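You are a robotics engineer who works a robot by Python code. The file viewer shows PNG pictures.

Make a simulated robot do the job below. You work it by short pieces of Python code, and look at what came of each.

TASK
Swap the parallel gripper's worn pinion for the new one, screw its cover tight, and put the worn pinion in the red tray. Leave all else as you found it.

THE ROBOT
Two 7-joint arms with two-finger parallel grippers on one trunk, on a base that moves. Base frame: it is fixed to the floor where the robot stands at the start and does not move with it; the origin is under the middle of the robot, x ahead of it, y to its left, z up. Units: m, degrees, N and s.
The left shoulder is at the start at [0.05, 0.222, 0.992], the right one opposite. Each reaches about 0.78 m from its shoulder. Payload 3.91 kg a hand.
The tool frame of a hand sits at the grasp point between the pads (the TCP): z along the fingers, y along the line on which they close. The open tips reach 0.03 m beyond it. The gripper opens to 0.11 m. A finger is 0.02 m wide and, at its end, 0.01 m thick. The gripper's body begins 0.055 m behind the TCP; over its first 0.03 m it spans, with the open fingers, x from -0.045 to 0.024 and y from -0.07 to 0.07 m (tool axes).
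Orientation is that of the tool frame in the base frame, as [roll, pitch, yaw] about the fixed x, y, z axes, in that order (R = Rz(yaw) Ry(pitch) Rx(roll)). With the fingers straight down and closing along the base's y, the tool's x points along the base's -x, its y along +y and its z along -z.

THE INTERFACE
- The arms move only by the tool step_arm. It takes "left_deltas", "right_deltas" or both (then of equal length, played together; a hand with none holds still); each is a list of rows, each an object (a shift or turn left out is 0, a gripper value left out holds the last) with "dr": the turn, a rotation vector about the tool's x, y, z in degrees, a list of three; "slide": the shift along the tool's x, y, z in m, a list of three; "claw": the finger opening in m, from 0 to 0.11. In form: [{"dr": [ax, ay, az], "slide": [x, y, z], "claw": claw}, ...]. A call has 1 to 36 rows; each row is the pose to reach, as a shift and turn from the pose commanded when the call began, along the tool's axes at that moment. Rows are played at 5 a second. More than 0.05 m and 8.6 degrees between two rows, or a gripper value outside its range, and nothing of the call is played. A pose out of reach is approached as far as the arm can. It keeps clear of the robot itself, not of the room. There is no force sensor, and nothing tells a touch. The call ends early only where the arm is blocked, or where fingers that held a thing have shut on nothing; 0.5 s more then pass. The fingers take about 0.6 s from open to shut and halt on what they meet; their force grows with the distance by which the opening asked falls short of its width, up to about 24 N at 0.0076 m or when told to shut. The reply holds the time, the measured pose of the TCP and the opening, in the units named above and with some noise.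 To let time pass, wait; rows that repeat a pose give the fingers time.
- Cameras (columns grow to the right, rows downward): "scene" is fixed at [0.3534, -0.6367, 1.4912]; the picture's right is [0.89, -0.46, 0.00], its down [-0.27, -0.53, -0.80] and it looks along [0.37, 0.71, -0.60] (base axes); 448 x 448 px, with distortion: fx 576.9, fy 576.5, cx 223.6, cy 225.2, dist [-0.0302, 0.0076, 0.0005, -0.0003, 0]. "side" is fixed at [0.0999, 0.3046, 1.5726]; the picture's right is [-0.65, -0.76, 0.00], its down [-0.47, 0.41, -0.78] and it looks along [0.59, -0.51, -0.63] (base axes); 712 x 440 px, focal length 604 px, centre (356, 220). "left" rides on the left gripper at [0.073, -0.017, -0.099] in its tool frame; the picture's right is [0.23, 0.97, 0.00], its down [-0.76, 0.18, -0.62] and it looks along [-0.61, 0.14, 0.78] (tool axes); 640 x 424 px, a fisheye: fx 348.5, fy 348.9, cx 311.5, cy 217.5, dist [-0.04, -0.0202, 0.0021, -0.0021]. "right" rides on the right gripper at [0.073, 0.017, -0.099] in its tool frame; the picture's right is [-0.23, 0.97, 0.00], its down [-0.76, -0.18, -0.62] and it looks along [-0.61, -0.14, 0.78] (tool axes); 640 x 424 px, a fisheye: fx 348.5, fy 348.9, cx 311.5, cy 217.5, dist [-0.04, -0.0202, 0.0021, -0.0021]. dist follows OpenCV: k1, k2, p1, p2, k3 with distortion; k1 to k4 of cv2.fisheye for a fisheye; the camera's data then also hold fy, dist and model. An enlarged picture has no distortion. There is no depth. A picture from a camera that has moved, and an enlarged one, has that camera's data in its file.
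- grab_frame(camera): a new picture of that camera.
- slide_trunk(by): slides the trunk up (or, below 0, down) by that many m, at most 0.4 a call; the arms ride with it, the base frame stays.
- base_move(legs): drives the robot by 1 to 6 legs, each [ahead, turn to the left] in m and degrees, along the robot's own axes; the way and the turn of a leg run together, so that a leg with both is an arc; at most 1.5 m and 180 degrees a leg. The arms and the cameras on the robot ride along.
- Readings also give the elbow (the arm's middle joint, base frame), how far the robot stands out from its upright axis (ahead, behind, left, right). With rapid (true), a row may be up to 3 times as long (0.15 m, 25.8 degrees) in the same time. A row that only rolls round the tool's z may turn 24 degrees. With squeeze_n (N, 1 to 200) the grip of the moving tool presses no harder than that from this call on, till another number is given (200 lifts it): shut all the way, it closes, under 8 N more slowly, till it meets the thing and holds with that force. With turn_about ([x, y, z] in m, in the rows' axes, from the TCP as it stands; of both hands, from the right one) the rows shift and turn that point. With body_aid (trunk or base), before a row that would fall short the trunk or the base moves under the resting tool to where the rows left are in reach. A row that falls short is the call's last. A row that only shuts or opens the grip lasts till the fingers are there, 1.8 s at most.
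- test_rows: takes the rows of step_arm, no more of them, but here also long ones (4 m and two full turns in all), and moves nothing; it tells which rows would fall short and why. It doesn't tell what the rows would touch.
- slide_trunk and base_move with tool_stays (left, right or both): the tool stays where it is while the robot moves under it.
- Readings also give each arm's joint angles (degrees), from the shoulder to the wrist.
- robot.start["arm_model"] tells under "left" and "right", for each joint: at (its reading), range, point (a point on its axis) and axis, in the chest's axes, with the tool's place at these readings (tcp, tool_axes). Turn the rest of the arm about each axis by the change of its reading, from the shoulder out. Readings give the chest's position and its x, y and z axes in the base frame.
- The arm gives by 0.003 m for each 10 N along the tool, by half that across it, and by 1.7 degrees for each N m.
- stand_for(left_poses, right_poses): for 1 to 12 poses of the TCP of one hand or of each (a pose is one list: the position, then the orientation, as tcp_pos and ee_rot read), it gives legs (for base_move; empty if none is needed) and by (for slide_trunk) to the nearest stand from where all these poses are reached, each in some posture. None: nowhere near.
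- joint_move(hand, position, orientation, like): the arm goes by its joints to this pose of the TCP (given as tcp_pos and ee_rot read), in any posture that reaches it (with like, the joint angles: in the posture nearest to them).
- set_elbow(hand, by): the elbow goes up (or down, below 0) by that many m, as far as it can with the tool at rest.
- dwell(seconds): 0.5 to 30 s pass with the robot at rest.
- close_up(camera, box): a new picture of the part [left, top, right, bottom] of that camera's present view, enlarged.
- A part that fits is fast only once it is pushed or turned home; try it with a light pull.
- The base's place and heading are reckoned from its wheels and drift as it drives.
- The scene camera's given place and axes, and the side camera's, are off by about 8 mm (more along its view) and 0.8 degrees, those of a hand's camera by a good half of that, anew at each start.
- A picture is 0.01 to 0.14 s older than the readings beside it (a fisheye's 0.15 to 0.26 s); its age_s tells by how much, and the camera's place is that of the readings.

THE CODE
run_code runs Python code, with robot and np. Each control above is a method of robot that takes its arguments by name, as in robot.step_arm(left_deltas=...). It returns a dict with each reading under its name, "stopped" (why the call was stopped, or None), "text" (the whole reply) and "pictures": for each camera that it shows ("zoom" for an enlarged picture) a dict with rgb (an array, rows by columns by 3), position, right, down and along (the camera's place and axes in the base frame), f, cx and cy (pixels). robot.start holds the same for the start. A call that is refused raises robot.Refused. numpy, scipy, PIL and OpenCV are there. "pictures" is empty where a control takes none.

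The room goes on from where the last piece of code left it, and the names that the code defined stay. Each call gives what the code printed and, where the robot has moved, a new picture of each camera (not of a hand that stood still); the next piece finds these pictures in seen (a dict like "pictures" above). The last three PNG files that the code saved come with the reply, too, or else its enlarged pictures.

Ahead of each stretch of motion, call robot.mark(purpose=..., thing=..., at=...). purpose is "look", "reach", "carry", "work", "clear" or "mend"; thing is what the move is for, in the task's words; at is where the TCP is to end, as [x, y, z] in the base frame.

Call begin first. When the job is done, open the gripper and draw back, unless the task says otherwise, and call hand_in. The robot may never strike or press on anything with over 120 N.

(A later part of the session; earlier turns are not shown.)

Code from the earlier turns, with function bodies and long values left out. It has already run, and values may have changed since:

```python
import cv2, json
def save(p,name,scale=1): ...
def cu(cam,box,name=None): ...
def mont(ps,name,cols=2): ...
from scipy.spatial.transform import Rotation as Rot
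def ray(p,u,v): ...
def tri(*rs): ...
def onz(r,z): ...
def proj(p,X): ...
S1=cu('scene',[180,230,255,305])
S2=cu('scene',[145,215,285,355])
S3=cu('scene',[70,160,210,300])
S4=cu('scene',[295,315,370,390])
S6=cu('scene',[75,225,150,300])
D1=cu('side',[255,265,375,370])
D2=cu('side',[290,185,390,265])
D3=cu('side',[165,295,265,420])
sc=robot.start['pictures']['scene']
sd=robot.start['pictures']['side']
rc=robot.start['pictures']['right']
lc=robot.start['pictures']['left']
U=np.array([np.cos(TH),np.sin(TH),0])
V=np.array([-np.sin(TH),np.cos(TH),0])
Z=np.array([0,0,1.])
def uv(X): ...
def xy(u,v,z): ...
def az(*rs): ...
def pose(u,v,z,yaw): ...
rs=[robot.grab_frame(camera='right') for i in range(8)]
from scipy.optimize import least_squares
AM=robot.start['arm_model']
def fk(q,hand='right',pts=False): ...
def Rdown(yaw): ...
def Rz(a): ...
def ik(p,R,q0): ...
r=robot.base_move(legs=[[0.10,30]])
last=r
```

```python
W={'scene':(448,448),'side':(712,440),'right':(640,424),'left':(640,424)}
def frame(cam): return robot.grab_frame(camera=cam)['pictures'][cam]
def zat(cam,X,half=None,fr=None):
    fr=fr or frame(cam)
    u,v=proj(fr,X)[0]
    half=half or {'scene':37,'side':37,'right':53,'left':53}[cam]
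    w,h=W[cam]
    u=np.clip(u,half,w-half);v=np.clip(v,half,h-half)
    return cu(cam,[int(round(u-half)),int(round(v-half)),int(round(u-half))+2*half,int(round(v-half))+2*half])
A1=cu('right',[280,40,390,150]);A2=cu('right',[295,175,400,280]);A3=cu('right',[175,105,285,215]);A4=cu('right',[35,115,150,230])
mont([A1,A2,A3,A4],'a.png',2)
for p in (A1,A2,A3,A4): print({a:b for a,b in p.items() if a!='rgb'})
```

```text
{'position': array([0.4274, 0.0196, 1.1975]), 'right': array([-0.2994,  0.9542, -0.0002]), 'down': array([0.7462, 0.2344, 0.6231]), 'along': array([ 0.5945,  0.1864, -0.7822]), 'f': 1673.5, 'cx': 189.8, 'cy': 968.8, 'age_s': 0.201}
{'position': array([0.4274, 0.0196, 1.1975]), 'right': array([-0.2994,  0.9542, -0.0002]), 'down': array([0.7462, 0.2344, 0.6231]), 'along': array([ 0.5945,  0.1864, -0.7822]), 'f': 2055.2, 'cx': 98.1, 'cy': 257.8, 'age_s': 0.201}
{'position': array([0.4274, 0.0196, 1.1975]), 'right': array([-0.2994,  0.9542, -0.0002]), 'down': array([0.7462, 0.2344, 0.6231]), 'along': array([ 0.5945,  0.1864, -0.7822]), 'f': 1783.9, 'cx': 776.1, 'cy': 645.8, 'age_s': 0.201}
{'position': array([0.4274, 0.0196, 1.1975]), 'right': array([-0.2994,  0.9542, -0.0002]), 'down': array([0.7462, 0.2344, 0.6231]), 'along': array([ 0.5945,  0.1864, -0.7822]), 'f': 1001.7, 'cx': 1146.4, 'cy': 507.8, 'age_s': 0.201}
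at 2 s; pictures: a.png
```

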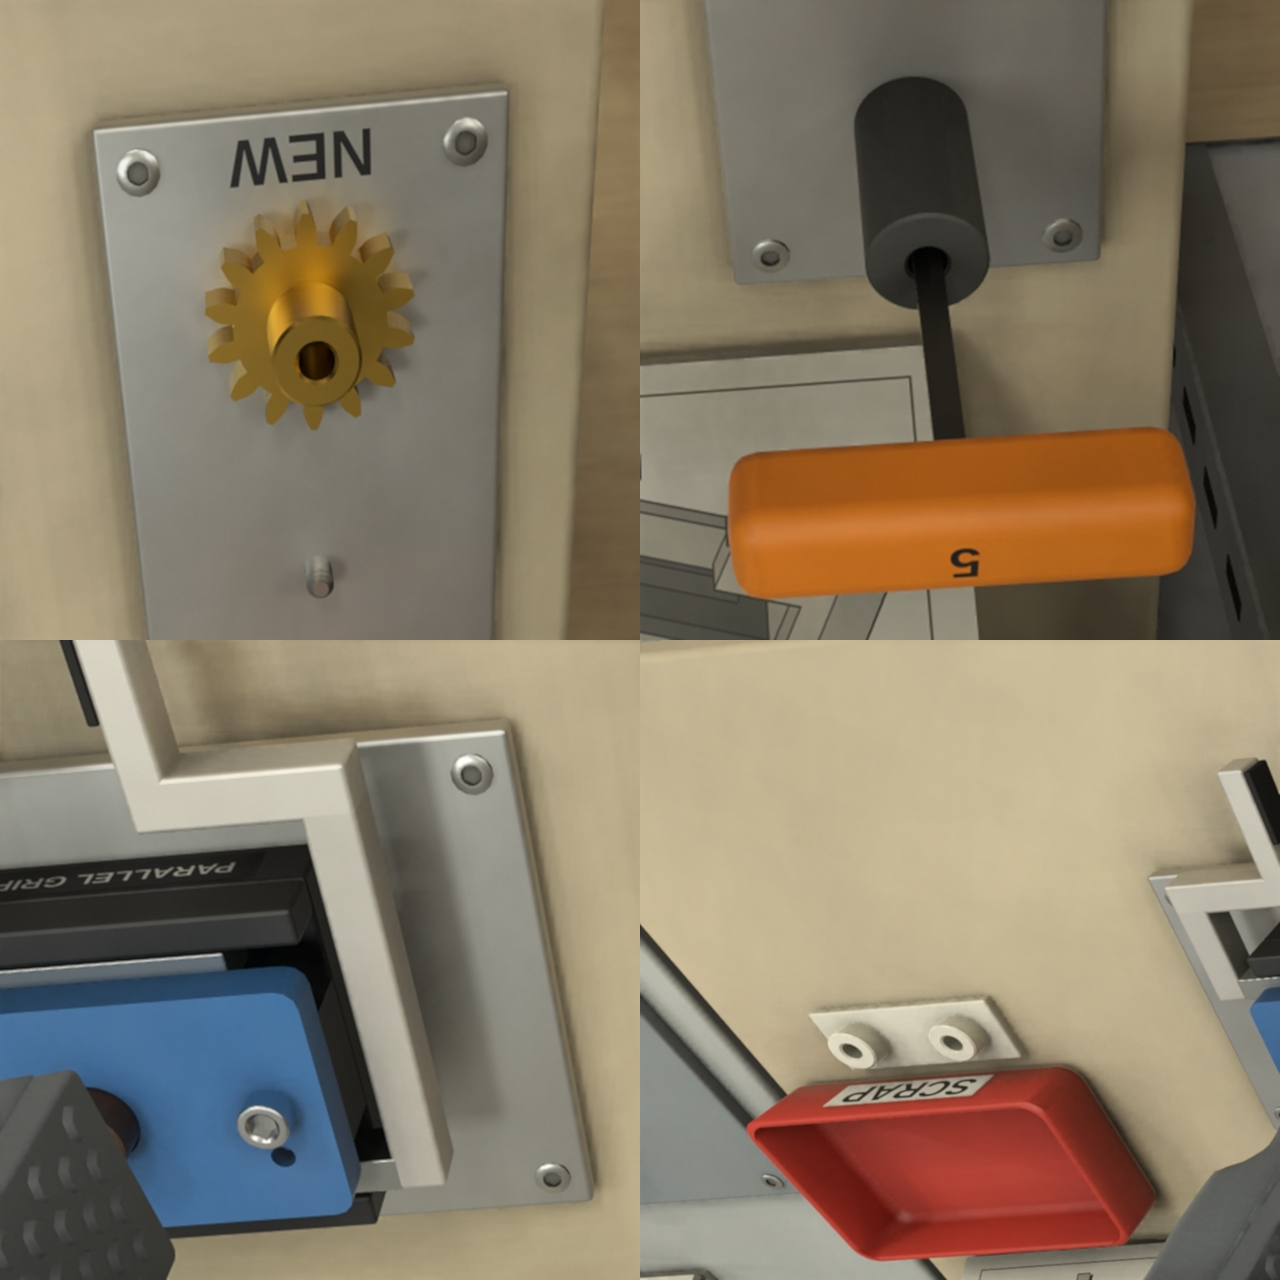

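```python
from scipy.interpolate import CubicSpline
class St: pass
C=St(); C.p=np.array([0.4989,0.0415,1.0986]); C.R=Rdown(210.52); C.log=[]
def camR(p): return np.stack([p['right'],p['down'],p['along']],1)
def orth(M):
    u,s,vt=np.linalg.svd(M); return u@vt
RC0=orth(C.R.T@camR(A1)+Rdown(180).T@camR(rc)); TC0=np.array([0.073,0.017,-0.099])
print(RC0)
VIEWS={}  # name -> (p,R) commanded tool pose
OBS=[]    # (view or cam, landmark, xn, yn, sigma)
def norm(p,u,v):
    o,d=ray(p,u,v); c=np.linalg.solve(camR(p),d); return c[0]/c[2],c[1]/c[2]
def ob(view,p,s=1.5,**kw):
    for n,(u,v) in kw.items():
        OBS[:]=[o for o in OBS if not(o[0]==view and o[1]==n)]
        OBS.append((view,n,*norm(p,u,v),s/p['f']))
def newview(n): VIEWS[n]=(C.p.copy(),C.R.copy())
newview('v1')
ob('v1',A1,nNR=(138,174),nNL=(465,143),newp=(317,361))
ob('v1',A2,nFR=(130,257),nFL=(423,237),keyhole=(288,262))
ob('v1',A3,baseNL=(471,135),baseFL=(552,538),screwL=(262,487),dowL=(283,517))
ob('v1',A4,holdR=(212,411),holdL=(312,403))
ob('scene',S1,screwL=(111,148),screwR=(316,259),hub=(212,192),dowL=(139,144),dowR=(289,299))
ob('scene',S4,holdL=(131,154),holdR=(280,238))
ob('scene',S3,keyhole=(301,162),nFR=(383,220))
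ob('scene',S6,nNL=(67,259),nNR=(212,353),newp=(200,172))
ob('scene',S2,baseFR=(411,243),baseNR=(289,355))
ob('side',D1,screwL=(243,179),screwR=(342,60),hub=(294,111),dowL=(219,180),dowR=(367,79),baseNL=(301,397))
ob('side',D2,holdL=(446,314),holdR=(502,243))
ob('side',D3,keyhole=(324,215),nFL=(233,311))
D4=cu('side',[255,366,329,440]); D5=cu('side',[315,262,389,336])
mont([D4,D5],'a.png',1)
def report(r):
    global last
    last=r
    p=np.array(r['right_tcp_pos']); R=Rot.from_euler('xyz',r['right_ee_rot'],degrees=True).as_matrix()
    e=uv(p-C.p)*1000; er=uv(np.degrees(Rot.from_matrix(R@C.R.T).as_rotvec()))
    T,_=fk(r['right_joint angles']); pf=np.array(r['chest position'])+np.array(r['chest axes']).T@T
    C.log.append((C.p.copy(),C.R.copy(),e,er,r['right_joint angles']))
    print('t',r['clock'],'cmd',uv(C.p),'yaw %.1f'%yawof(C.R),'err',e.round(1),er.round(2),'fk',(uv(pf-C.p)*1000).round(1),'gap',r['right_finger_gap'],'q',r['right_joint angles'],'chest z',r['chest position'][2],'STOPPED '+str(r['stopped']) if r['stopped'] else '')
def yawof(R): return np.degrees(np.arctan2(R[1,0],R[0,0]))
def mkrows(poses,claws=None):
    rows=[]
    for i,(p,R) in enumerate(poses):
        d={'slide':[float(x) for x in C.R.T@(p-C.p)],'dr':[float(x) for x in np.degrees(Rot.from_matrix(C.R.T@R).as_rotvec())]}
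        if claws is not None and claws[i] is not None: d['claw']=float(claws[i])
        rows.append(d)
    return rows
def play(poses,claws=None,**kw):
    r=robot.step_arm(right_deltas=mkrows(poses,claws),**kw)
    C.p,C.R=poses[-1][0].copy(),orth(poses[-1][1]); report(r)
    if r['stopped']: print(r['text']); raise RuntimeError('stopped')
    return r
def path(p,R=None,via=(),vmax=0.035,wmax=8.0,n=None,rv=None,rspan=(0,1)):
    """Bezier path from the commanded pose; eased."""
    R=C.R if R is None else R
    pts=np.array([C.p]+list(via)+[p]); 
    from math import comb
    k=len(pts)-1; ts=np.linspace(0,1,400)
    B=sum(comb(k,i)*(ts**i*(1-ts)**(k-i))[:,None]*pts[i] for i in range(k+1))
    s=np.r_[0,np.cumsum(np.linalg.norm(np.diff(B,axis=0),axis=1))]; L=s[-1]
    rv=Rot.from_matrix(R@C.R.T).as_rotvec() if rv is None else rv
    ang=np.degrees(np.linalg.norm(rv))/(rspan[1]-rspan[0])
    n=n or max(2,int(np.ceil(1.25*max(L/vmax,ang/wmax))))
    def ease(t,a=0.2):
        vm=1/(1-a)
        return vm*t*t/(2*a) if t<a else (1-vm*(1-t)**2/(2*a) if t>1-a else vm*(t-a/2))
    out=[]
    for i in range(1,n+1):
        f=ease(i/n); q=np.array([np.interp(f*L,s,B[:,j]) for j in range(3)]) if L>1e-9 else C.p.copy()
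        g=np.clip((f-rspan[0])/(rspan[1]-rspan[0]),0,1)
        out.append((q,Rot.from_rotvec(rv*g).as_matrix()@C.R))
    return out
def go(p,R=None,claw=None,squeeze_n=None,test=False,**kw):
    ps=path(p,R,**kw); cl=None if claw is None else [claw]*len(ps)
    if test: print(len(ps),robot.test_rows(right_deltas=mkrows(ps,cl))['text']); return ps
    return play(ps,cl,**({} if squeeze_n is None else {'squeeze_n':squeeze_n}))
ps=go(xy(.627,-.127,1.05),Rdown(112),via=[xy(.57,-.20,1.09)],test=True)
for p,R in ps:
    c=uv(p+R@[0.11,0.03,-0.11]); print(uv(p),c,np.hypot(max(c[0]-0.478,0,0.44-c[0]),max(-0.04-c[1],0)).round(3))
```

```text
[[-0.2264 -0.762  -0.6067]
 [ 0.974  -0.1772 -0.1409]
 [-0.0001 -0.6229  0.7823]]
16 every row is in reach
[ 0.48   -0.1494  1.0984] [ 0.3671 -0.1337  1.2084] 0.119
[ 0.4856 -0.1524  1.0978] [ 0.3739 -0.1296  1.2078] 0.111
[ 0.4952 -0.1571  1.0967] [ 0.3865 -0.1227  1.2067] 0.098
[ 0.5077 -0.1621  1.0949] [ 0.4045 -0.1136  1.2049] 0.082
[ 0.5206 -0.1661  1.0926] [ 0.4248 -0.1041  1.2026] 0.066
[ 0.5337 -0.1687  1.0898] [ 0.4471 -0.0945  1.1998] 0.055
[ 0.5469 -0.1698  1.0865] [ 0.4711 -0.0846  1.1965] 0.045
[ 0.56   -0.169   1.0826] [ 0.4962 -0.0745  1.1926] 0.039
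[ 0.5727 -0.1664  1.0782] [ 0.5221 -0.0642  1.1882] 0.05
[ 0.5847 -0.162   1.0734] [ 0.5483 -0.054   1.1834] 0.072
[ 0.5959 -0.156   1.0683] [ 0.5743 -0.0441  1.1783] 0.096
[ 0.6061 -0.1486  1.063 ] [ 0.5997 -0.0348  1.173 ] 0.122
[ 0.6153 -0.1403  1.0576] [ 0.6242 -0.0266  1.1676] 0.146
[ 0.622  -0.1331  1.0534] [ 0.6427 -0.0209  1.1634] 0.165
[ 0.6258 -0.1285  1.0508] [ 0.6535 -0.0179  1.1608] 0.175
[ 0.627 -0.127  1.05 ] [ 0.657 -0.017  1.16 ] 0.179
at 2 s; pictures: scene, side, a.png
```

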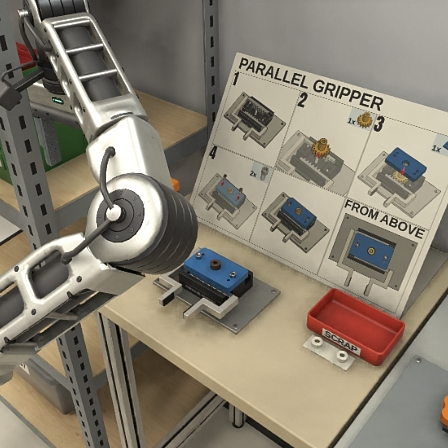

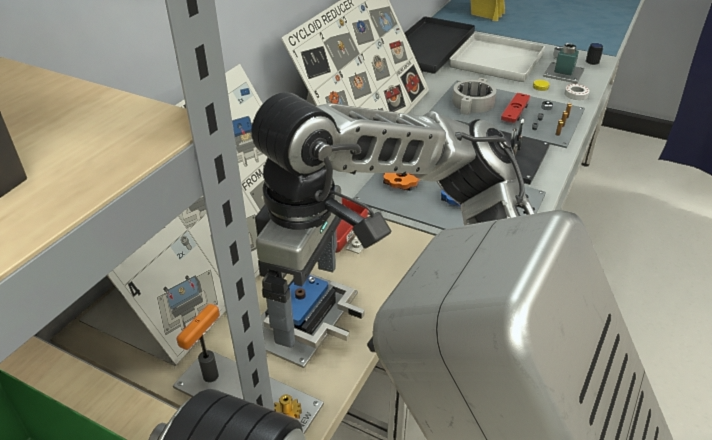

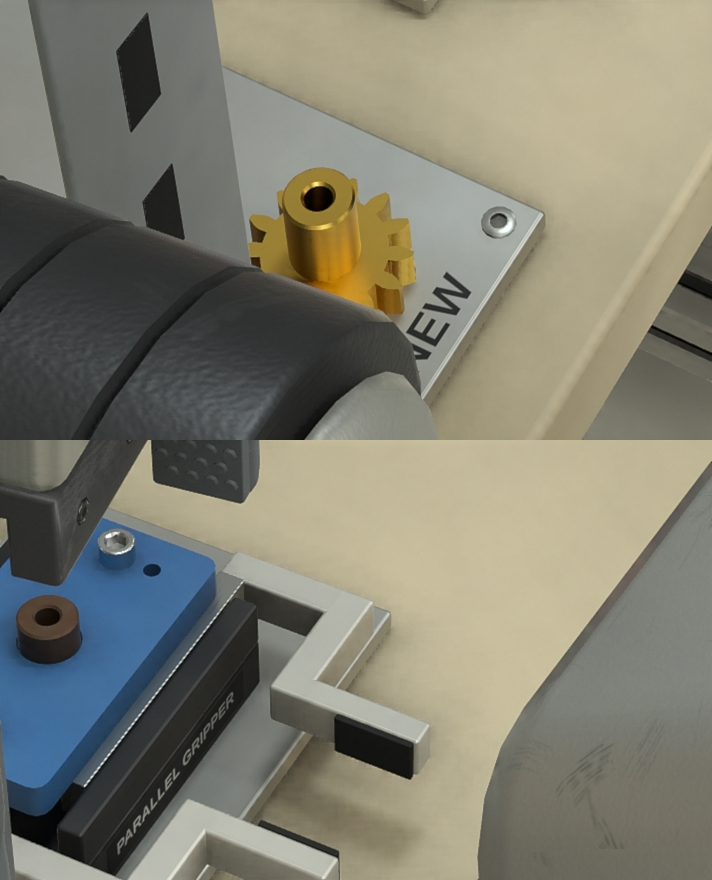

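```python
ob('side',D4,newp=(318,197),nNR=(498,220))
FIX={'scene':(sc['position'],orth(camR(sc))),'side':(sd['position'],orth(camR(sd)))}
CAL={'scene':np.zeros(6),'side':np.zeros(6),'mount':np.zeros(6)}; DV={}; LM={}; TL={}
TOBS=[]  # (cam, view, tool landmark, xn, yn, sigma)
def tob(cam,view,p,s=1.5,**kw):
    for n,(u,v) in kw.items():
        TOBS[:]=[o for o in TOBS if not(o[0]==cam and o[1]==view and o[2]==n)]
        TOBS.append((cam,view,n,*norm(p,u,v),s/p['f']))
def rv(x): return cv2.Rodrigues(np.asarray(x,float))[0]
def mount(cal=None):
    m=(cal or CAL)['mount']; return TC0+m[:3],RC0@rv(m[3:])
def toolpose(view,dv=None):
    d=(dv or DV).get(view,np.zeros(6)); p,R=VIEWS[view]; return p+d[:3],rv(d[3:])@R
def campose(view,cal=None,dv=None):
    cal=cal or CAL
    if view in FIX: return FIX[view][0]+cal[view][:3],FIX[view][1]@rv(cal[view][3:])
    t,Rm=mount(cal)
    if view=='tool': return t,Rm
    p,R=toolpose(view,dv); return p+R@t,R@Rm
def cal(p,view):
    o,R=campose(view); q=dict(p); q.update(position=o,right=R[:,0],down=R[:,1],along=R[:,2]); return q
SAMEZ=[['nNR','nNL','nFR','nFL'],['baseNL','baseFL','baseNR','baseFR'],['screwL','screwR'],['dowL','dowR'],['holdL','holdR']]
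TPRI=[]
SIGV=[0.0005,0.1]
def ba(verbose=True):
    names=sorted({o[1] for o in OBS if sum(x[1]==o[1] for x in OBS)>=2 or any(o[1] in g for g in SAMEZ)})
    for n in names:
        if n not in LM:
            rs=[]
            for o in OBS:
                if o[1]==n:
                    c,R=campose(o[0]); d=R@[o[2],o[3],1]; rs.append((c,d/np.linalg.norm(d)))
            LM[n]=tri(*rs)[0] if len(rs)>1 else onz(rs[0],0.881)
    vs=[v for v in VIEWS if any(o[0]==v for o in OBS) or any(o[1]==v for o in TOBS)]; tn=list(TL)
    x0=np.r_[CAL['scene'],CAL['side'],CAL['mount'],np.concatenate([DV.get(v,np.zeros(6)) for v in vs]),np.concatenate([LM[n] for n in names]+[TL[n] for n in tn])]
    def un(x):
        c={'scene':x[:6],'side':x[6:12],'mount':x[12:18]}; k=18
        d={v:x[k+6*i:k+6*i+6] for i,v in enumerate(vs)}; k+=6*len(vs)
        l={n:x[k+3*i:k+3*i+3] for i,n in enumerate(names)}; k+=3*len(names)
        return c,d,l,{n:x[k+3*i:k+3*i+3] for i,n in enumerate(tn)}
    obs=[o for o in OBS if o[1] in names]
    def f(x):
        c,d,l,tl=un(x); cp={v:campose(v,c,d) for v in vs+['scene','side','tool']}; r=[]
        for v,n,a,b,s in obs:
            X=(l[n]-cp[v][0])@cp[v][1]; r+=[(X[0]/X[2]-a)/s,(X[1]/X[2]-b)/s]
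        for cam,v,n,a,b,s in TOBS:
            if cam=='tool': Xw=tl[n]
            else: p,R=toolpose(v,d); Xw=p+R@tl[n]
            X=(Xw-cp[cam][0])@cp[cam][1]; r+=[(X[0]/X[2]-a)/s,(X[1]/X[2]-b)/s]
        for k,(st,sr) in dict(scene=(.008,.7),side=(.008,.7),mount=(.003,.35)).items(): r+=list(c[k][:3]/st)+list(np.degrees(c[k][3:])/sr)
        for v in vs: r+=list(d[v][:3]/SIGV[0])+list(np.degrees(d[v][3:])/SIGV[1])
        for g in SAMEZ:
            g=[n for n in g if n in l]
            r+=[(l[n][2]-l[g[0]][2])/0.0001 for n in g[1:]]
        for fn in TPRI: r+=list(fn(l,tl))
        return np.array(r)
    s=least_squares(f,x0,x_scale=0.001,loss='soft_l1',f_scale=2.0)
    c,d,l,tl=un(s.x); CAL.update(c);DV.update(d);LM.update(l);TL.update(tl)
    sdv=np.sqrt(np.diag(np.linalg.pinv(s.jac.T@s.jac))); cs,ds,ls,ts=un(sdv)
    res=s.fun[:2*(len(obs)+len(TOBS))].reshape(-1,2)
    print('rms',np.sqrt((res**2).mean()).round(2),[(o[0],o[1],o[2] if isinstance(o[2],str) else '',e.round(1)) for o,e in zip(obs+TOBS,res) if np.abs(e).max()>2.2])
    if verbose:
        for k in c: print(k,(c[k][:3]*1000).round(2),np.degrees(c[k][3:]).round(2),'+-',(cs[k][:3]*1000).round(1),np.degrees(cs[k][3:]).round(2))
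        for k in d: print(k,(uv(d[k][:3])*1000).round(2),uv(np.degrees(d[k][3:])).round(2))
        for n in l: print(n,(uv(l[n])*1000).round(2),'+-',(ls[n]*1000).round(1))
        for n in tl: print('tool',n,(tl[n]*1000).round(2),'+-',(ts[n]*1000).round(1))
ba()
F1=cu('right',[125,160,231,266]);F2=cu('right',[415,100,521,206]);F3=cu('side',[255,280,329,354])
mont([F1,F2,F3],'a.png',2)
```

```text
rms 0.21 []
scene [-1.38 -0.79 -3.67] [-0.43  0.18  0.53] +- [5.4 6.6 5. ] [0.27 0.36 0.28]
side [-1.89 -1.16  0.33] [ 0.23 -0.45 -0.27] +- [4.9 4.8 5.1] [0.27 0.3  0.28]
mount [-0.53  0.   -0.46] [0.06 0.02 0.04] +- [2.8 2.7 2.8] [0.28 0.26 0.26]
v1 [0.01 0.   0.01] [ 0.    0.01 -0.  ]
baseFL [ 627.65 -210.04  871.89] +- [4.5 3.4 5.1]
baseFR [ 629.23 -362.42  871.89] +- [4.9 3.9 5.1]
baseNL [ 533.83 -210.66  871.89] +- [3.8 3.2 5.1]
baseNR [ 535.3  -363.23  871.89] +- [4.2 3.7 5.1]
dowL [ 591.19 -252.89  911.73] +- [4.  3.2 4.5]
dowR [ 570.52 -320.8   911.73] +- [4.  3.3 4.5]
holdL [ 581.76 -471.21  878.17] +- [4.6 3.9 4.9]
holdR [ 582.12 -511.03  878.18] +- [4.8 4.1 4.9]
hub [ 580.8  -286.94  920.81] +- [4.  3.3 4.5]
keyhole [ 631.88 -126.8   914.98] +- [4.1 3.5 4.6]
nFL [662.07 -97.16 872.01] +- [4.3 3.8 4.8]
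nFR [ 662.44 -156.23  872.01] +- [4.5 3.6 4.8]
nNL [478.15 -98.63 872.  ] +- [3.3 3.3 4.8]
nNR [ 478.58 -157.46  872.01] +- [3.4 3.2 4.8]
newp [ 504.95 -127.67  900.93] +- [3.4 3.2 4.6]
screwL [ 580.56 -252.96  917.31] +- [3.9 3.2 4.4]
screwR [ 581.11 -320.55  917.31] +- [4.1 3.3 4.4]
at 2 s; pictures: a.png
```

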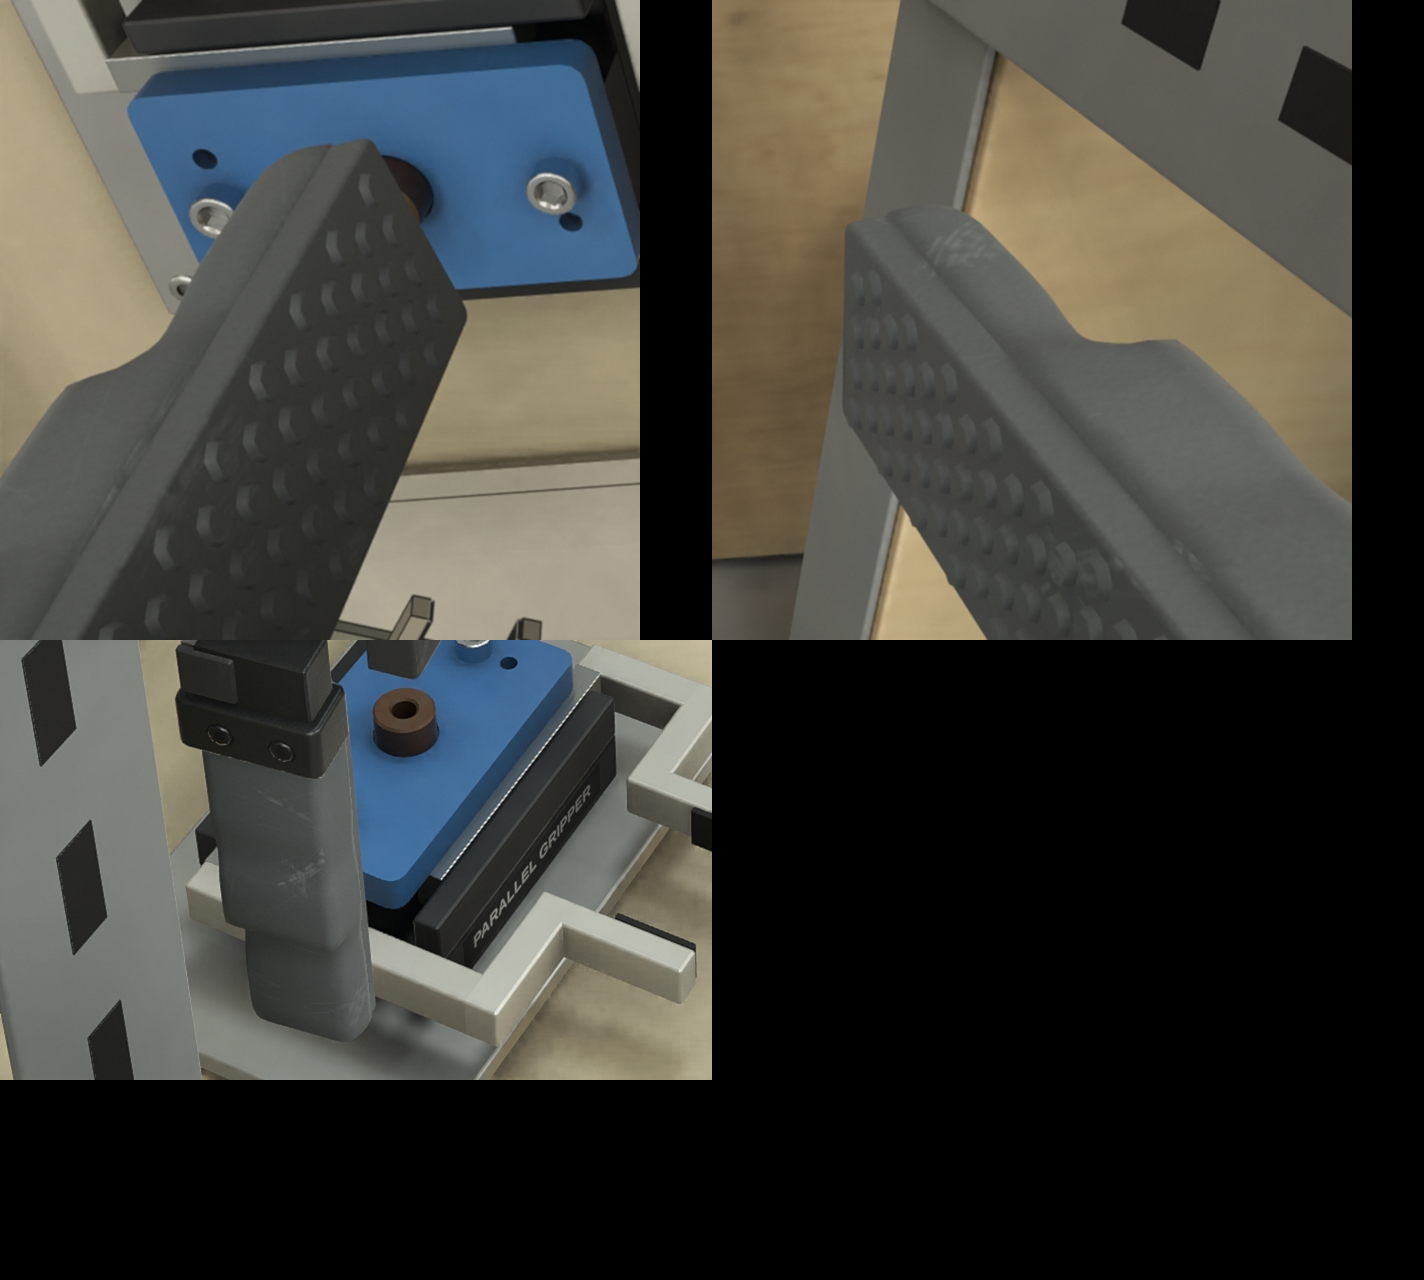

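```python
ob('v1',F1,dowR=(204,159),screwR=(213,217),screwL=(551,193),dowL=(571,222))
TL.update(mF=np.array([.01,-.055,.03]),mB=np.array([-.01,-.055,.03]),pF=np.array([.01,.055,.03]),pB=np.array([-.01,.055,.03]))
tob('tool','tool',F1,s=3,mF=(372,138),mB=(469,316)); tob('tool','tool',F2,s=3,pF=(134,226),pB=(131,413))
def fp(l,t):
    r=[(t[k][1]-s*.055)/.0003 for k,s in (('mF',-1),('mB',-1),('pF',1),('pB',1))]
    r+=[(t[k][2]-t['mF'][2])/.0001 for k in ('mB','pF','pB')]+[(t['mF'][2]-.03)/.001]
    r+=[(t['mF'][0]+t['mB'][0])/.0003,(t['mF'][0]-t['pF'][0])/.0001,(t['mB'][0]-t['pB'][0])/.0001,(t['mF'][0]-.01)/.002]
    return r
TPRI.append(fp)
ba()
k=LM['keyhole']; tgt=np.array([k[0],k[1],1.045])
robot.mark(purpose="reach",thing="hex key",at=[float(k[0]),float(k[1]),0.98])
r=go(tgt,Rdown(112.3),via=[xy(.57,-.205,1.09)],claw=0.05)
newview('v2')
```

```text
rms 0.24 []
scene [-0.81 -3.3  -7.81] [-0.43  0.24  0.6 ] +- [5.  6.4 4.7] [0.26 0.33 0.2 ]
side [-1.51  0.37 -2.02] [ 0.12 -0.47 -0.21] +- [4.4 4.1 4.9] [0.25 0.25 0.23]
mount [-2.67 -0.43  5.37] [0.08 0.07 0.12] +- [0.6 0.7 1.2] [0.27 0.23 0.13]
v1 [0.01 0.01 0.04] [0. 0. 0.]
baseFL [ 630.9  -210.1   864.28] +- [2.8 1.2 3.8]
baseFR [ 632.19 -363.55  864.28] +- [3.2 2.4 3.8]
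baseNL [ 536.59 -210.69  864.28] +- [1.9 1.  3.8]
baseNR [ 537.76 -364.22  864.28] +- [2.4 2.4 3.8]
dowL [ 594.26 -253.19  904.26] +- [2.2 1.1 3.1]
dowR [ 573.44 -321.58  904.26] +- [2.3 1.4 3.1]
holdL [ 584.68 -472.71  870.09] +- [3.  2.5 3.6]
holdR [ 585.   -512.74  870.09] +- [3.1 2.8 3.6]
hub [ 583.74 -287.49  913.37] +- [2.3 1.3 3.1]
keyhole [ 635.3  -126.5   907.59] +- [2.3 1.5 3.2]
nFL [665.69 -96.64 864.42] +- [2.5 1.9 3.5]
nFR [ 665.95 -156.05  864.42] +- [2.7 1.5 3.5]
nNL [480.72 -98.02 864.42] +- [1.2 1.2 3.5]
nNR [ 481.07 -157.19  864.42] +- [1.3 1.  3.5]
newp [ 507.6  -127.3   893.57] +- [1.3 1.  3.2]
screwL [ 583.53 -253.23  909.9 ] +- [2.1 1.1 3.1]
screwR [ 583.73 -321.51  909.91] +- [2.4 1.4 3.1]
tool mF [  9.57 -55.    29.39] +- [0.2 0.3 1. ]
tool mB [ -9.55 -55.07  29.38] +- [0.2 0.3 1. ]
tool pF [ 9.56 55.03 29.38] +- [0.2 0.3 1. ]
tool pB [-9.54 55.04 29.39] +- [0.2 0.3 1. ]
t 5.6 cmd [ 0.6353 -0.1265  1.045 ] yaw 112.3 err [-0.6  0.8 -0.3] [-0.2  0.2  0.4] fk [ 0.6  0.3 -1.1] gap 0.0498 q [132.4, 22.7, -120.9, 60.7, -51.1, 100.0, -51.5] chest z 0.9909
at 6 s; pictures: scene, right, side
```

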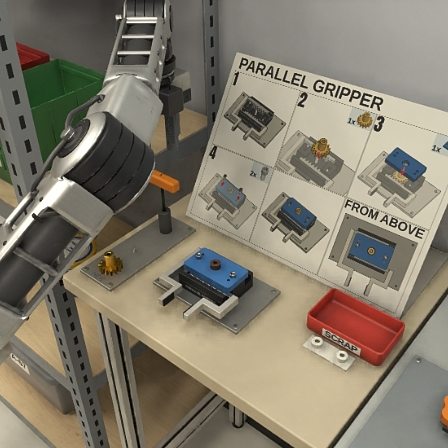

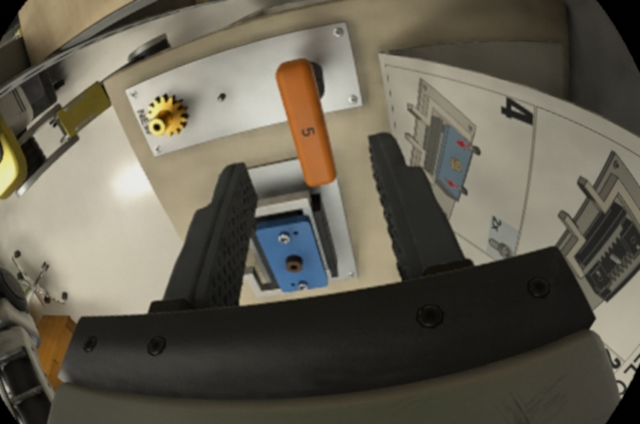

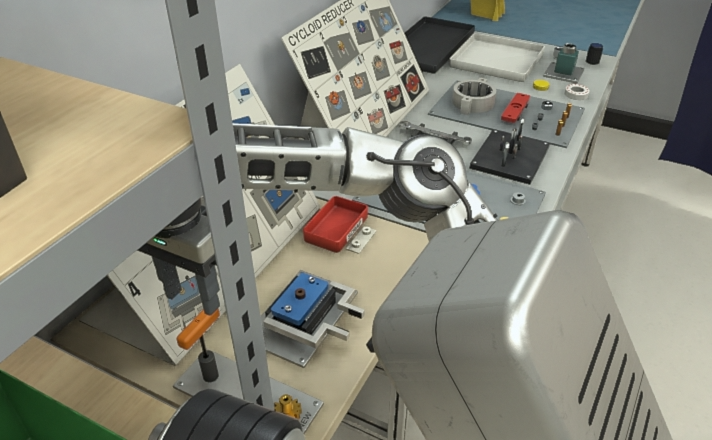

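```python
B1=cu('right',[105,65,211,171]);B2=cu('right',[280,12,386,118]);B3=cu('right',[255,195,361,301]);B4=cu('right',[230,50,390,200])
mont([B1,B2,B3,B4],'a.png',2)
B5=cu('side',[150,270,235,355]);B6=cu('scene',[125,125,205,205])
mont([B5,B6],'b.png',2)
def camread(p):
    R=orth(camR(p))@RC0.T; t=p['position']-R@TC0
    print('cam-derived err',(uv(t-C.p)*1000).round(1),uv(np.degrees(Rot.from_matrix(R@C.R.T).as_rotvec())).round(2)); return t,R
camread(B1)
```

```text
cam-derived err [ 0.2  2.3 -0.4] [-0.16  0.35  0.18]
at 6 s; pictures: a.png, b.png
```

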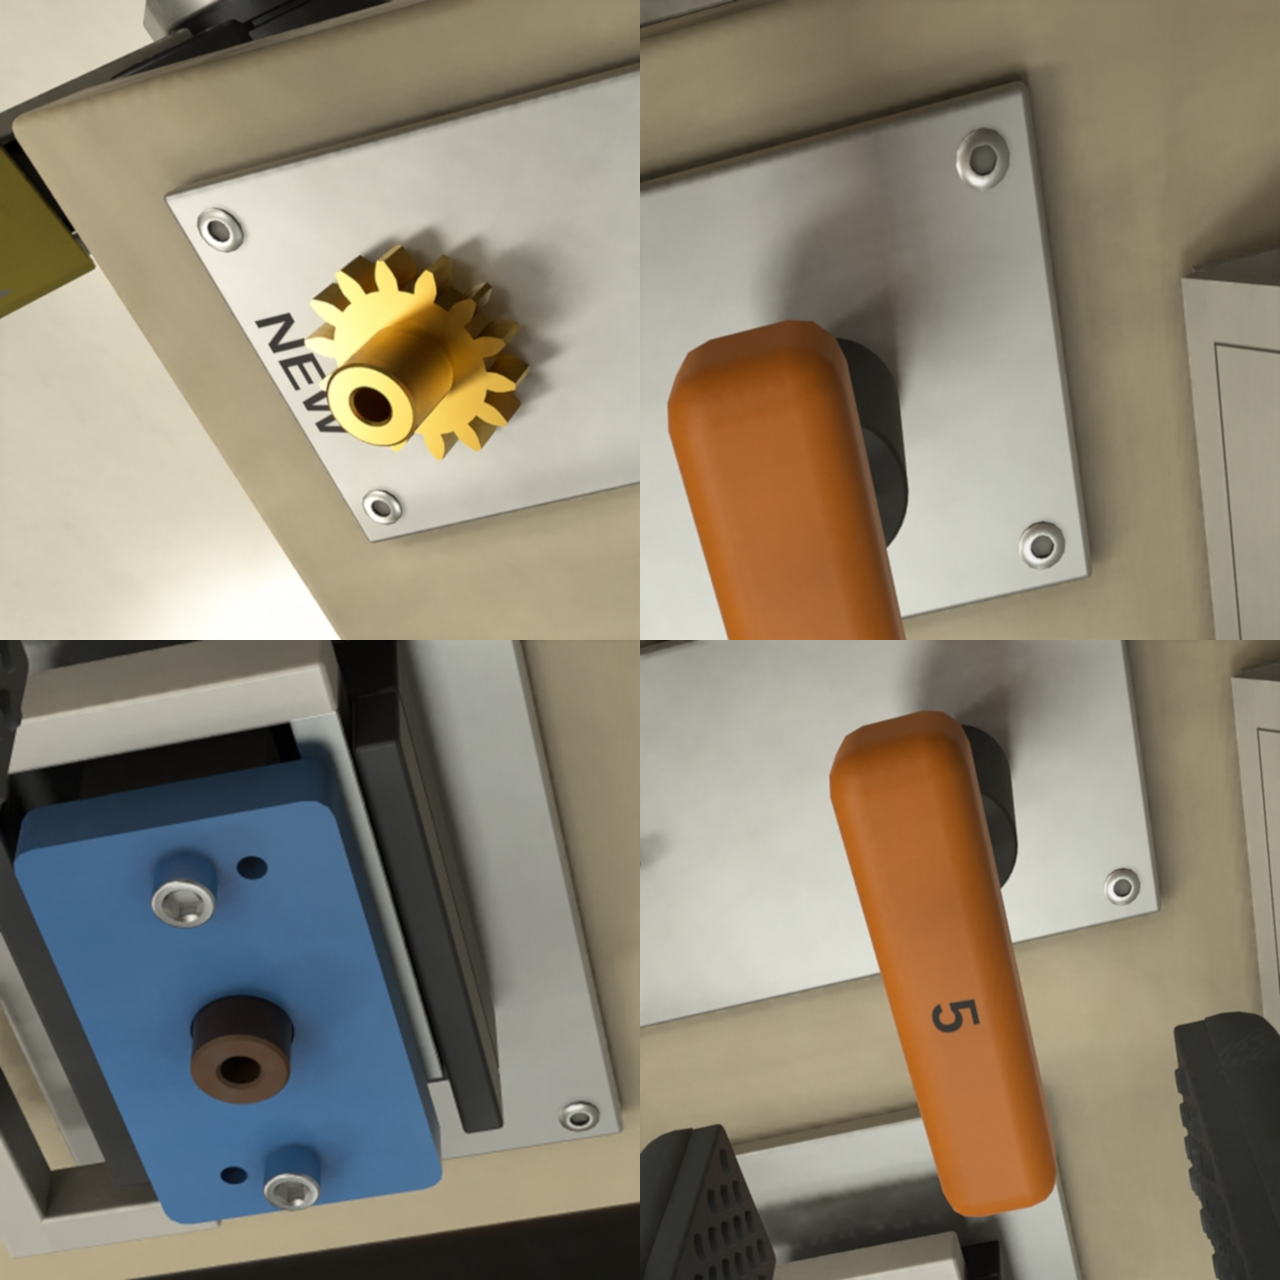

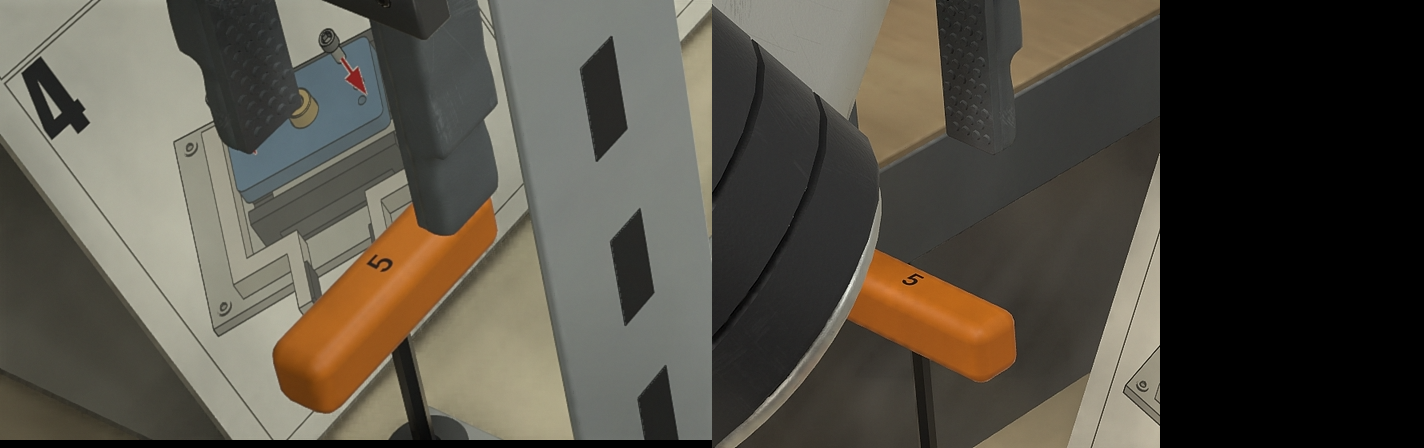

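```python
def newview(n,p):
    t,R=camread(p)
    T,_=fk(last['right_joint angles']); pf=np.array(last['chest position'])+np.array(last['chest axes']).T@T
    VIEWS[n]=(0.35*C.p+0.25*t+0.25*np.array(last['right_tcp_pos'])+0.15*pf,R)
newview('v2',B1); SIGV[:]=[0.0006,0.06]
ob('v2',B1,nNL=(219,230),nNR=(381,507),newp=(371,405))
ob('v2',B2,nFL=(343,160),nFR=(402,546))
ob('v2',B3,screwL=(184,263),dowL=(252,227),hub=(240,429),dowR=(233,535),screwR=(291,551),baseFR=(579,477))
ob('v2',B4,s=3,key5=(315,377)); ob('v1',A2,s=3,key5=(325,562)); ob('side',B5,s=2,key5=(380,263)); ob('scene',B6,s=2,key5=(200,280))
TL.update(pF2=np.array([.01,.025,.03]),pB2=np.array([-.01,.025,.03]))
tob('side','v2',B5,s=2.5,pF2=(251,154),pB2=(303,104)); tob('scene','v2',B6,s=2.5,pF2=(233,136),pB2=(283,154)); tob('tool','tool',B4,s=3,pF2=(534,385))
TPRI.append(lambda l,t: [(t[a][i]-t[b][i])/.0002 for a,b in (('pF2','pF'),('pB2','pB')) for i in (0,2)]+[(t[a][1]-.0249)/.0003 for a in ('pF2','pB2')])
ba()
def rect(p,view,c,z,half=0.01,res=400,fl=cv2.INTER_CUBIC):
    """top view: up = +u, left = +v; c=(u,v)"""
    q=cal(p,view); g=(np.arange(res)-(res-1)/2)*2*half/res
    uu=c[0]-g[:,None]+0*g[None,:]; vv=c[1]-g[None,:]+0*g[:,None]
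    X=uu.reshape(-1,1)*U+vv.reshape(-1,1)*V+z*Z
    m=proj(q,X).reshape(res,res,2).astype(np.float32)
    return cv2.remap(np.asarray(p['rgb']).astype(np.uint8),m[...,0],m[...,1],fl)
zk=LM['key5'][2]
for px in [(191,155),(302,555),(328,110),(415,520)]: print(uv(onz(ray(cal(B4,'v2'),*px),zk-0.004)))
for px in [(110,455),(510,428),(110,597),(530,573),(89,500),(554,500)]:
    o,d=ray(cal(A2,'v1'),*px); print(uv(o+d*((LM['key5']-o)@U)/(d@U)))
```

```text
cam-derived err [ 0.2  2.3 -0.4] [-0.16  0.35  0.18]
rms 0.34 []
scene [  1.57  -2.4  -10.29] [-0.31  0.02  0.66] +- [4.  3.6 3.7] [0.23 0.25 0.13]
side [ 2.58 -0.75 -3.5 ] [-0.   -0.43 -0.42] +- [2.9 2.4 2.9] [0.16 0.19 0.16]
mount [-2.65 -0.98  4.94] [0.16 0.25 0.09] +- [0.4 0.4 1.1] [0.12 0.13 0.11]
v1 [ 0.19  0.46 -0.04] [-0.    0.01  0.01]
v2 [-0.2  -0.43  0.11] [-0.01  0.    0.  ]
baseFL [ 629.33 -208.5   866.35] +- [0.8 0.7 1.7]
baseFR [ 630.71 -361.99  866.35] +- [0.9 1.  1.6]
baseNL [ 535.71 -209.31  866.35] +- [0.6 0.6 1.7]
baseNR [ 536.77 -362.82  866.35] +- [1.1 1.4 1.7]
dowL [ 593.44 -251.65  905.44] +- [0.6 0.7 1.5]
dowR [ 572.89 -319.78  905.43] +- [0.7 0.8 1.5]
holdL [ 584.46 -470.28  870.79] +- [1.1 1.2 1.7]
holdR [ 584.83 -510.14  870.79] +- [1.2 1.3 1.7]
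hub [ 583.29 -285.54  914.08] +- [0.7 0.8 1.5]
key5 [ 633.87 -125.38  980.96] +- [0.6 0.6 1.3]
keyhole [ 633.8  -125.5   909.27] +- [0.8 0.7 1.6]
nFL [663.34 -95.89 866.77] +- [0.6 0.7 1.5]
nFR [ 663.86 -154.76  866.76] +- [0.7 0.6 1.5]
nNL [479.89 -97.46 866.76] +- [0.6 0.6 1.5]
nNR [ 480.39 -156.24  866.76] +- [0.6 0.6 1.5]
newp [ 506.94 -126.56  895.35] +- [0.5 0.6 1.4]
screwL [ 582.97 -251.79  910.9 ] +- [0.6 0.7 1.4]
screwR [ 583.28 -319.74  910.9 ] +- [0.7 0.8 1.4]
tool mF [  9.57 -55.1   29.36] +- [0.2 0.3 1. ]
tool mB [ -9.64 -55.15  29.35] +- [0.2 0.3 1. ]
tool pF [ 9.57 55.05 29.38] +- [0.2 0.2 1. ]
tool pB [-9.64 55.08 29.37] +- [0.2 0.2 1. ]
tool pF2 [ 9.6  25.05 29.44] +- [0.3 0.2 1.1]
tool pB2 [-9.68 24.92 29.38] +- [0.3 0.3 1.1]
[ 0.6249 -0.0952  0.977 ]
[ 0.625  -0.1553  0.977 ]
[ 0.6427 -0.0938  0.977 ]
[ 0.643  -0.1529  0.977 ]
[ 0.6339 -0.1574  0.9552]
[ 0.6339 -0.0938  0.9545]
[ 0.6339 -0.1576  0.9854]
[ 0.6339 -0.0959  0.9853]
[ 0.6339 -0.1607  0.965 ]
[ 0.6339 -0.0898  0.9708]
at 6 s; pictures: none, as the robot has not moved
```

```python
KEYP=xy(0.6339,-0.1257,0.9722)
robot.mark(purpose="reach",thing="hex key",at=[float(x) for x in KEYP])
ps=path(KEYP,Rdown(112.3),vmax=0.02)
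r=play(ps+[ps[-1]]*2,[None]*(len(ps)+1)+[0.0])
G1=cu('right',[245,120,375,250]); camread(G1)
G2=cu('side',[160,290,250,390]); G3=cu('scene',[120,150,210,240])
mont([G1,G2,G3],'a.png',2)
```

```text
t 7.8 cmd [ 0.6339 -0.1257  0.9722] yaw 112.3 err [ 0.6  0.5 -0.1] [-0.1  0.2  0.4] fk [ 0.8  1.3 -0.5] gap 0.0171 q [128.2, 27.4, -121.9, 72.7, -54.8, 90.1, -46.5] chest z 0.9909 
cam-derived err [ 0.4  3.7 -0.6] [-0.09  0.1   0.13]
at 8 s; pictures: scene, right, side, a.png
```

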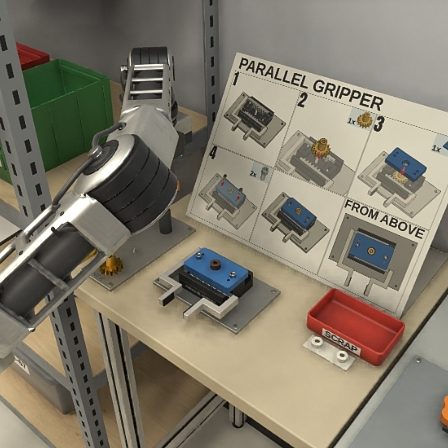

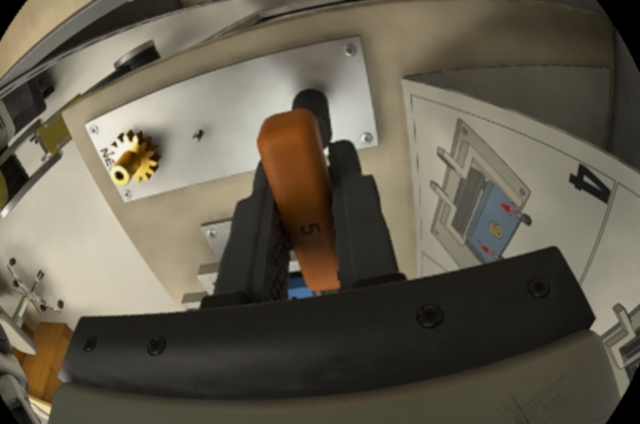

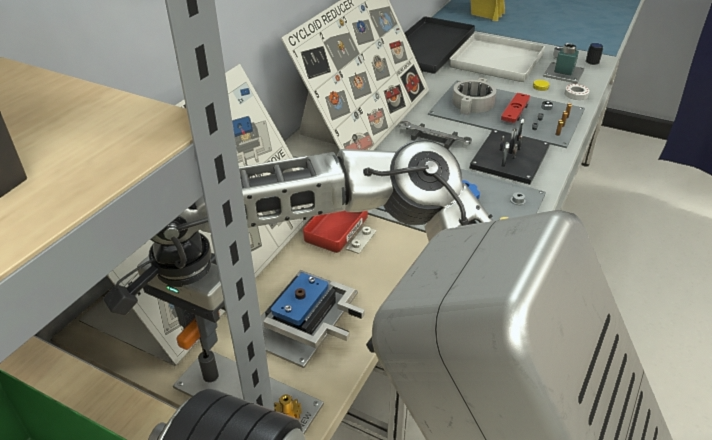

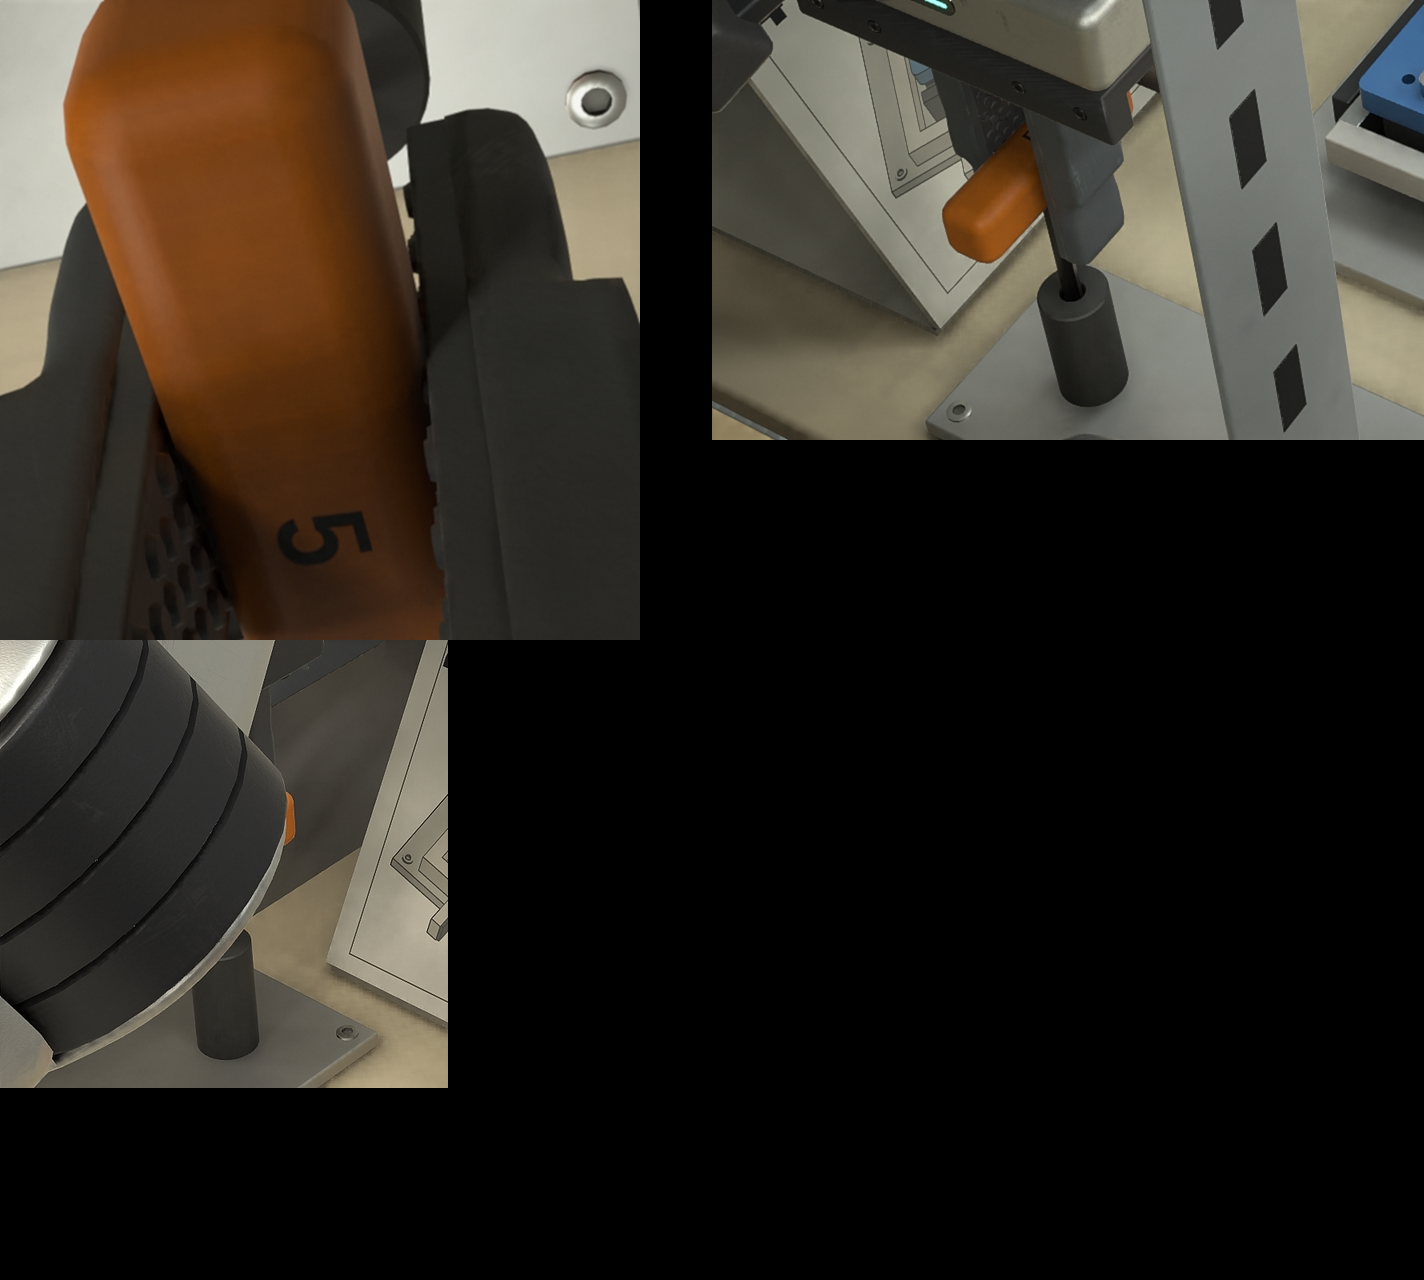

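```python
H1=cu('right',[70,105,176,211]);H2=cu('right',[280,35,396,151]); newview('v3',H1)
mont([H1,H2],'b.png',2)
SL=zat('scene',LM['hub'],fr=sc); DL=zat('side',LM['hub'],fr=sd)
def stretch(im,lo=1,hi=99):
    a,b=np.percentile(im,[lo,hi]); return np.clip((im.astype(float)-a)/(b-a)*255,0,255).astype(np.uint8)
ims=[]
for n in ('screwL','screwR'):
    for p,v in ((B3,'v2'),(F1,'v1'),(SL,'scene'),(DL,'side')):
        ims.append(stretch(rect(p,v,uv(LM[n]),LM[n][2],half=0.007,res=350)))
mont(ims,'a.png',4)
```

```text
cam-derived err [ 0.4  3.7 -0.6] [-0.09  0.1   0.13]
at 8 s; pictures: b.png, a.png
```

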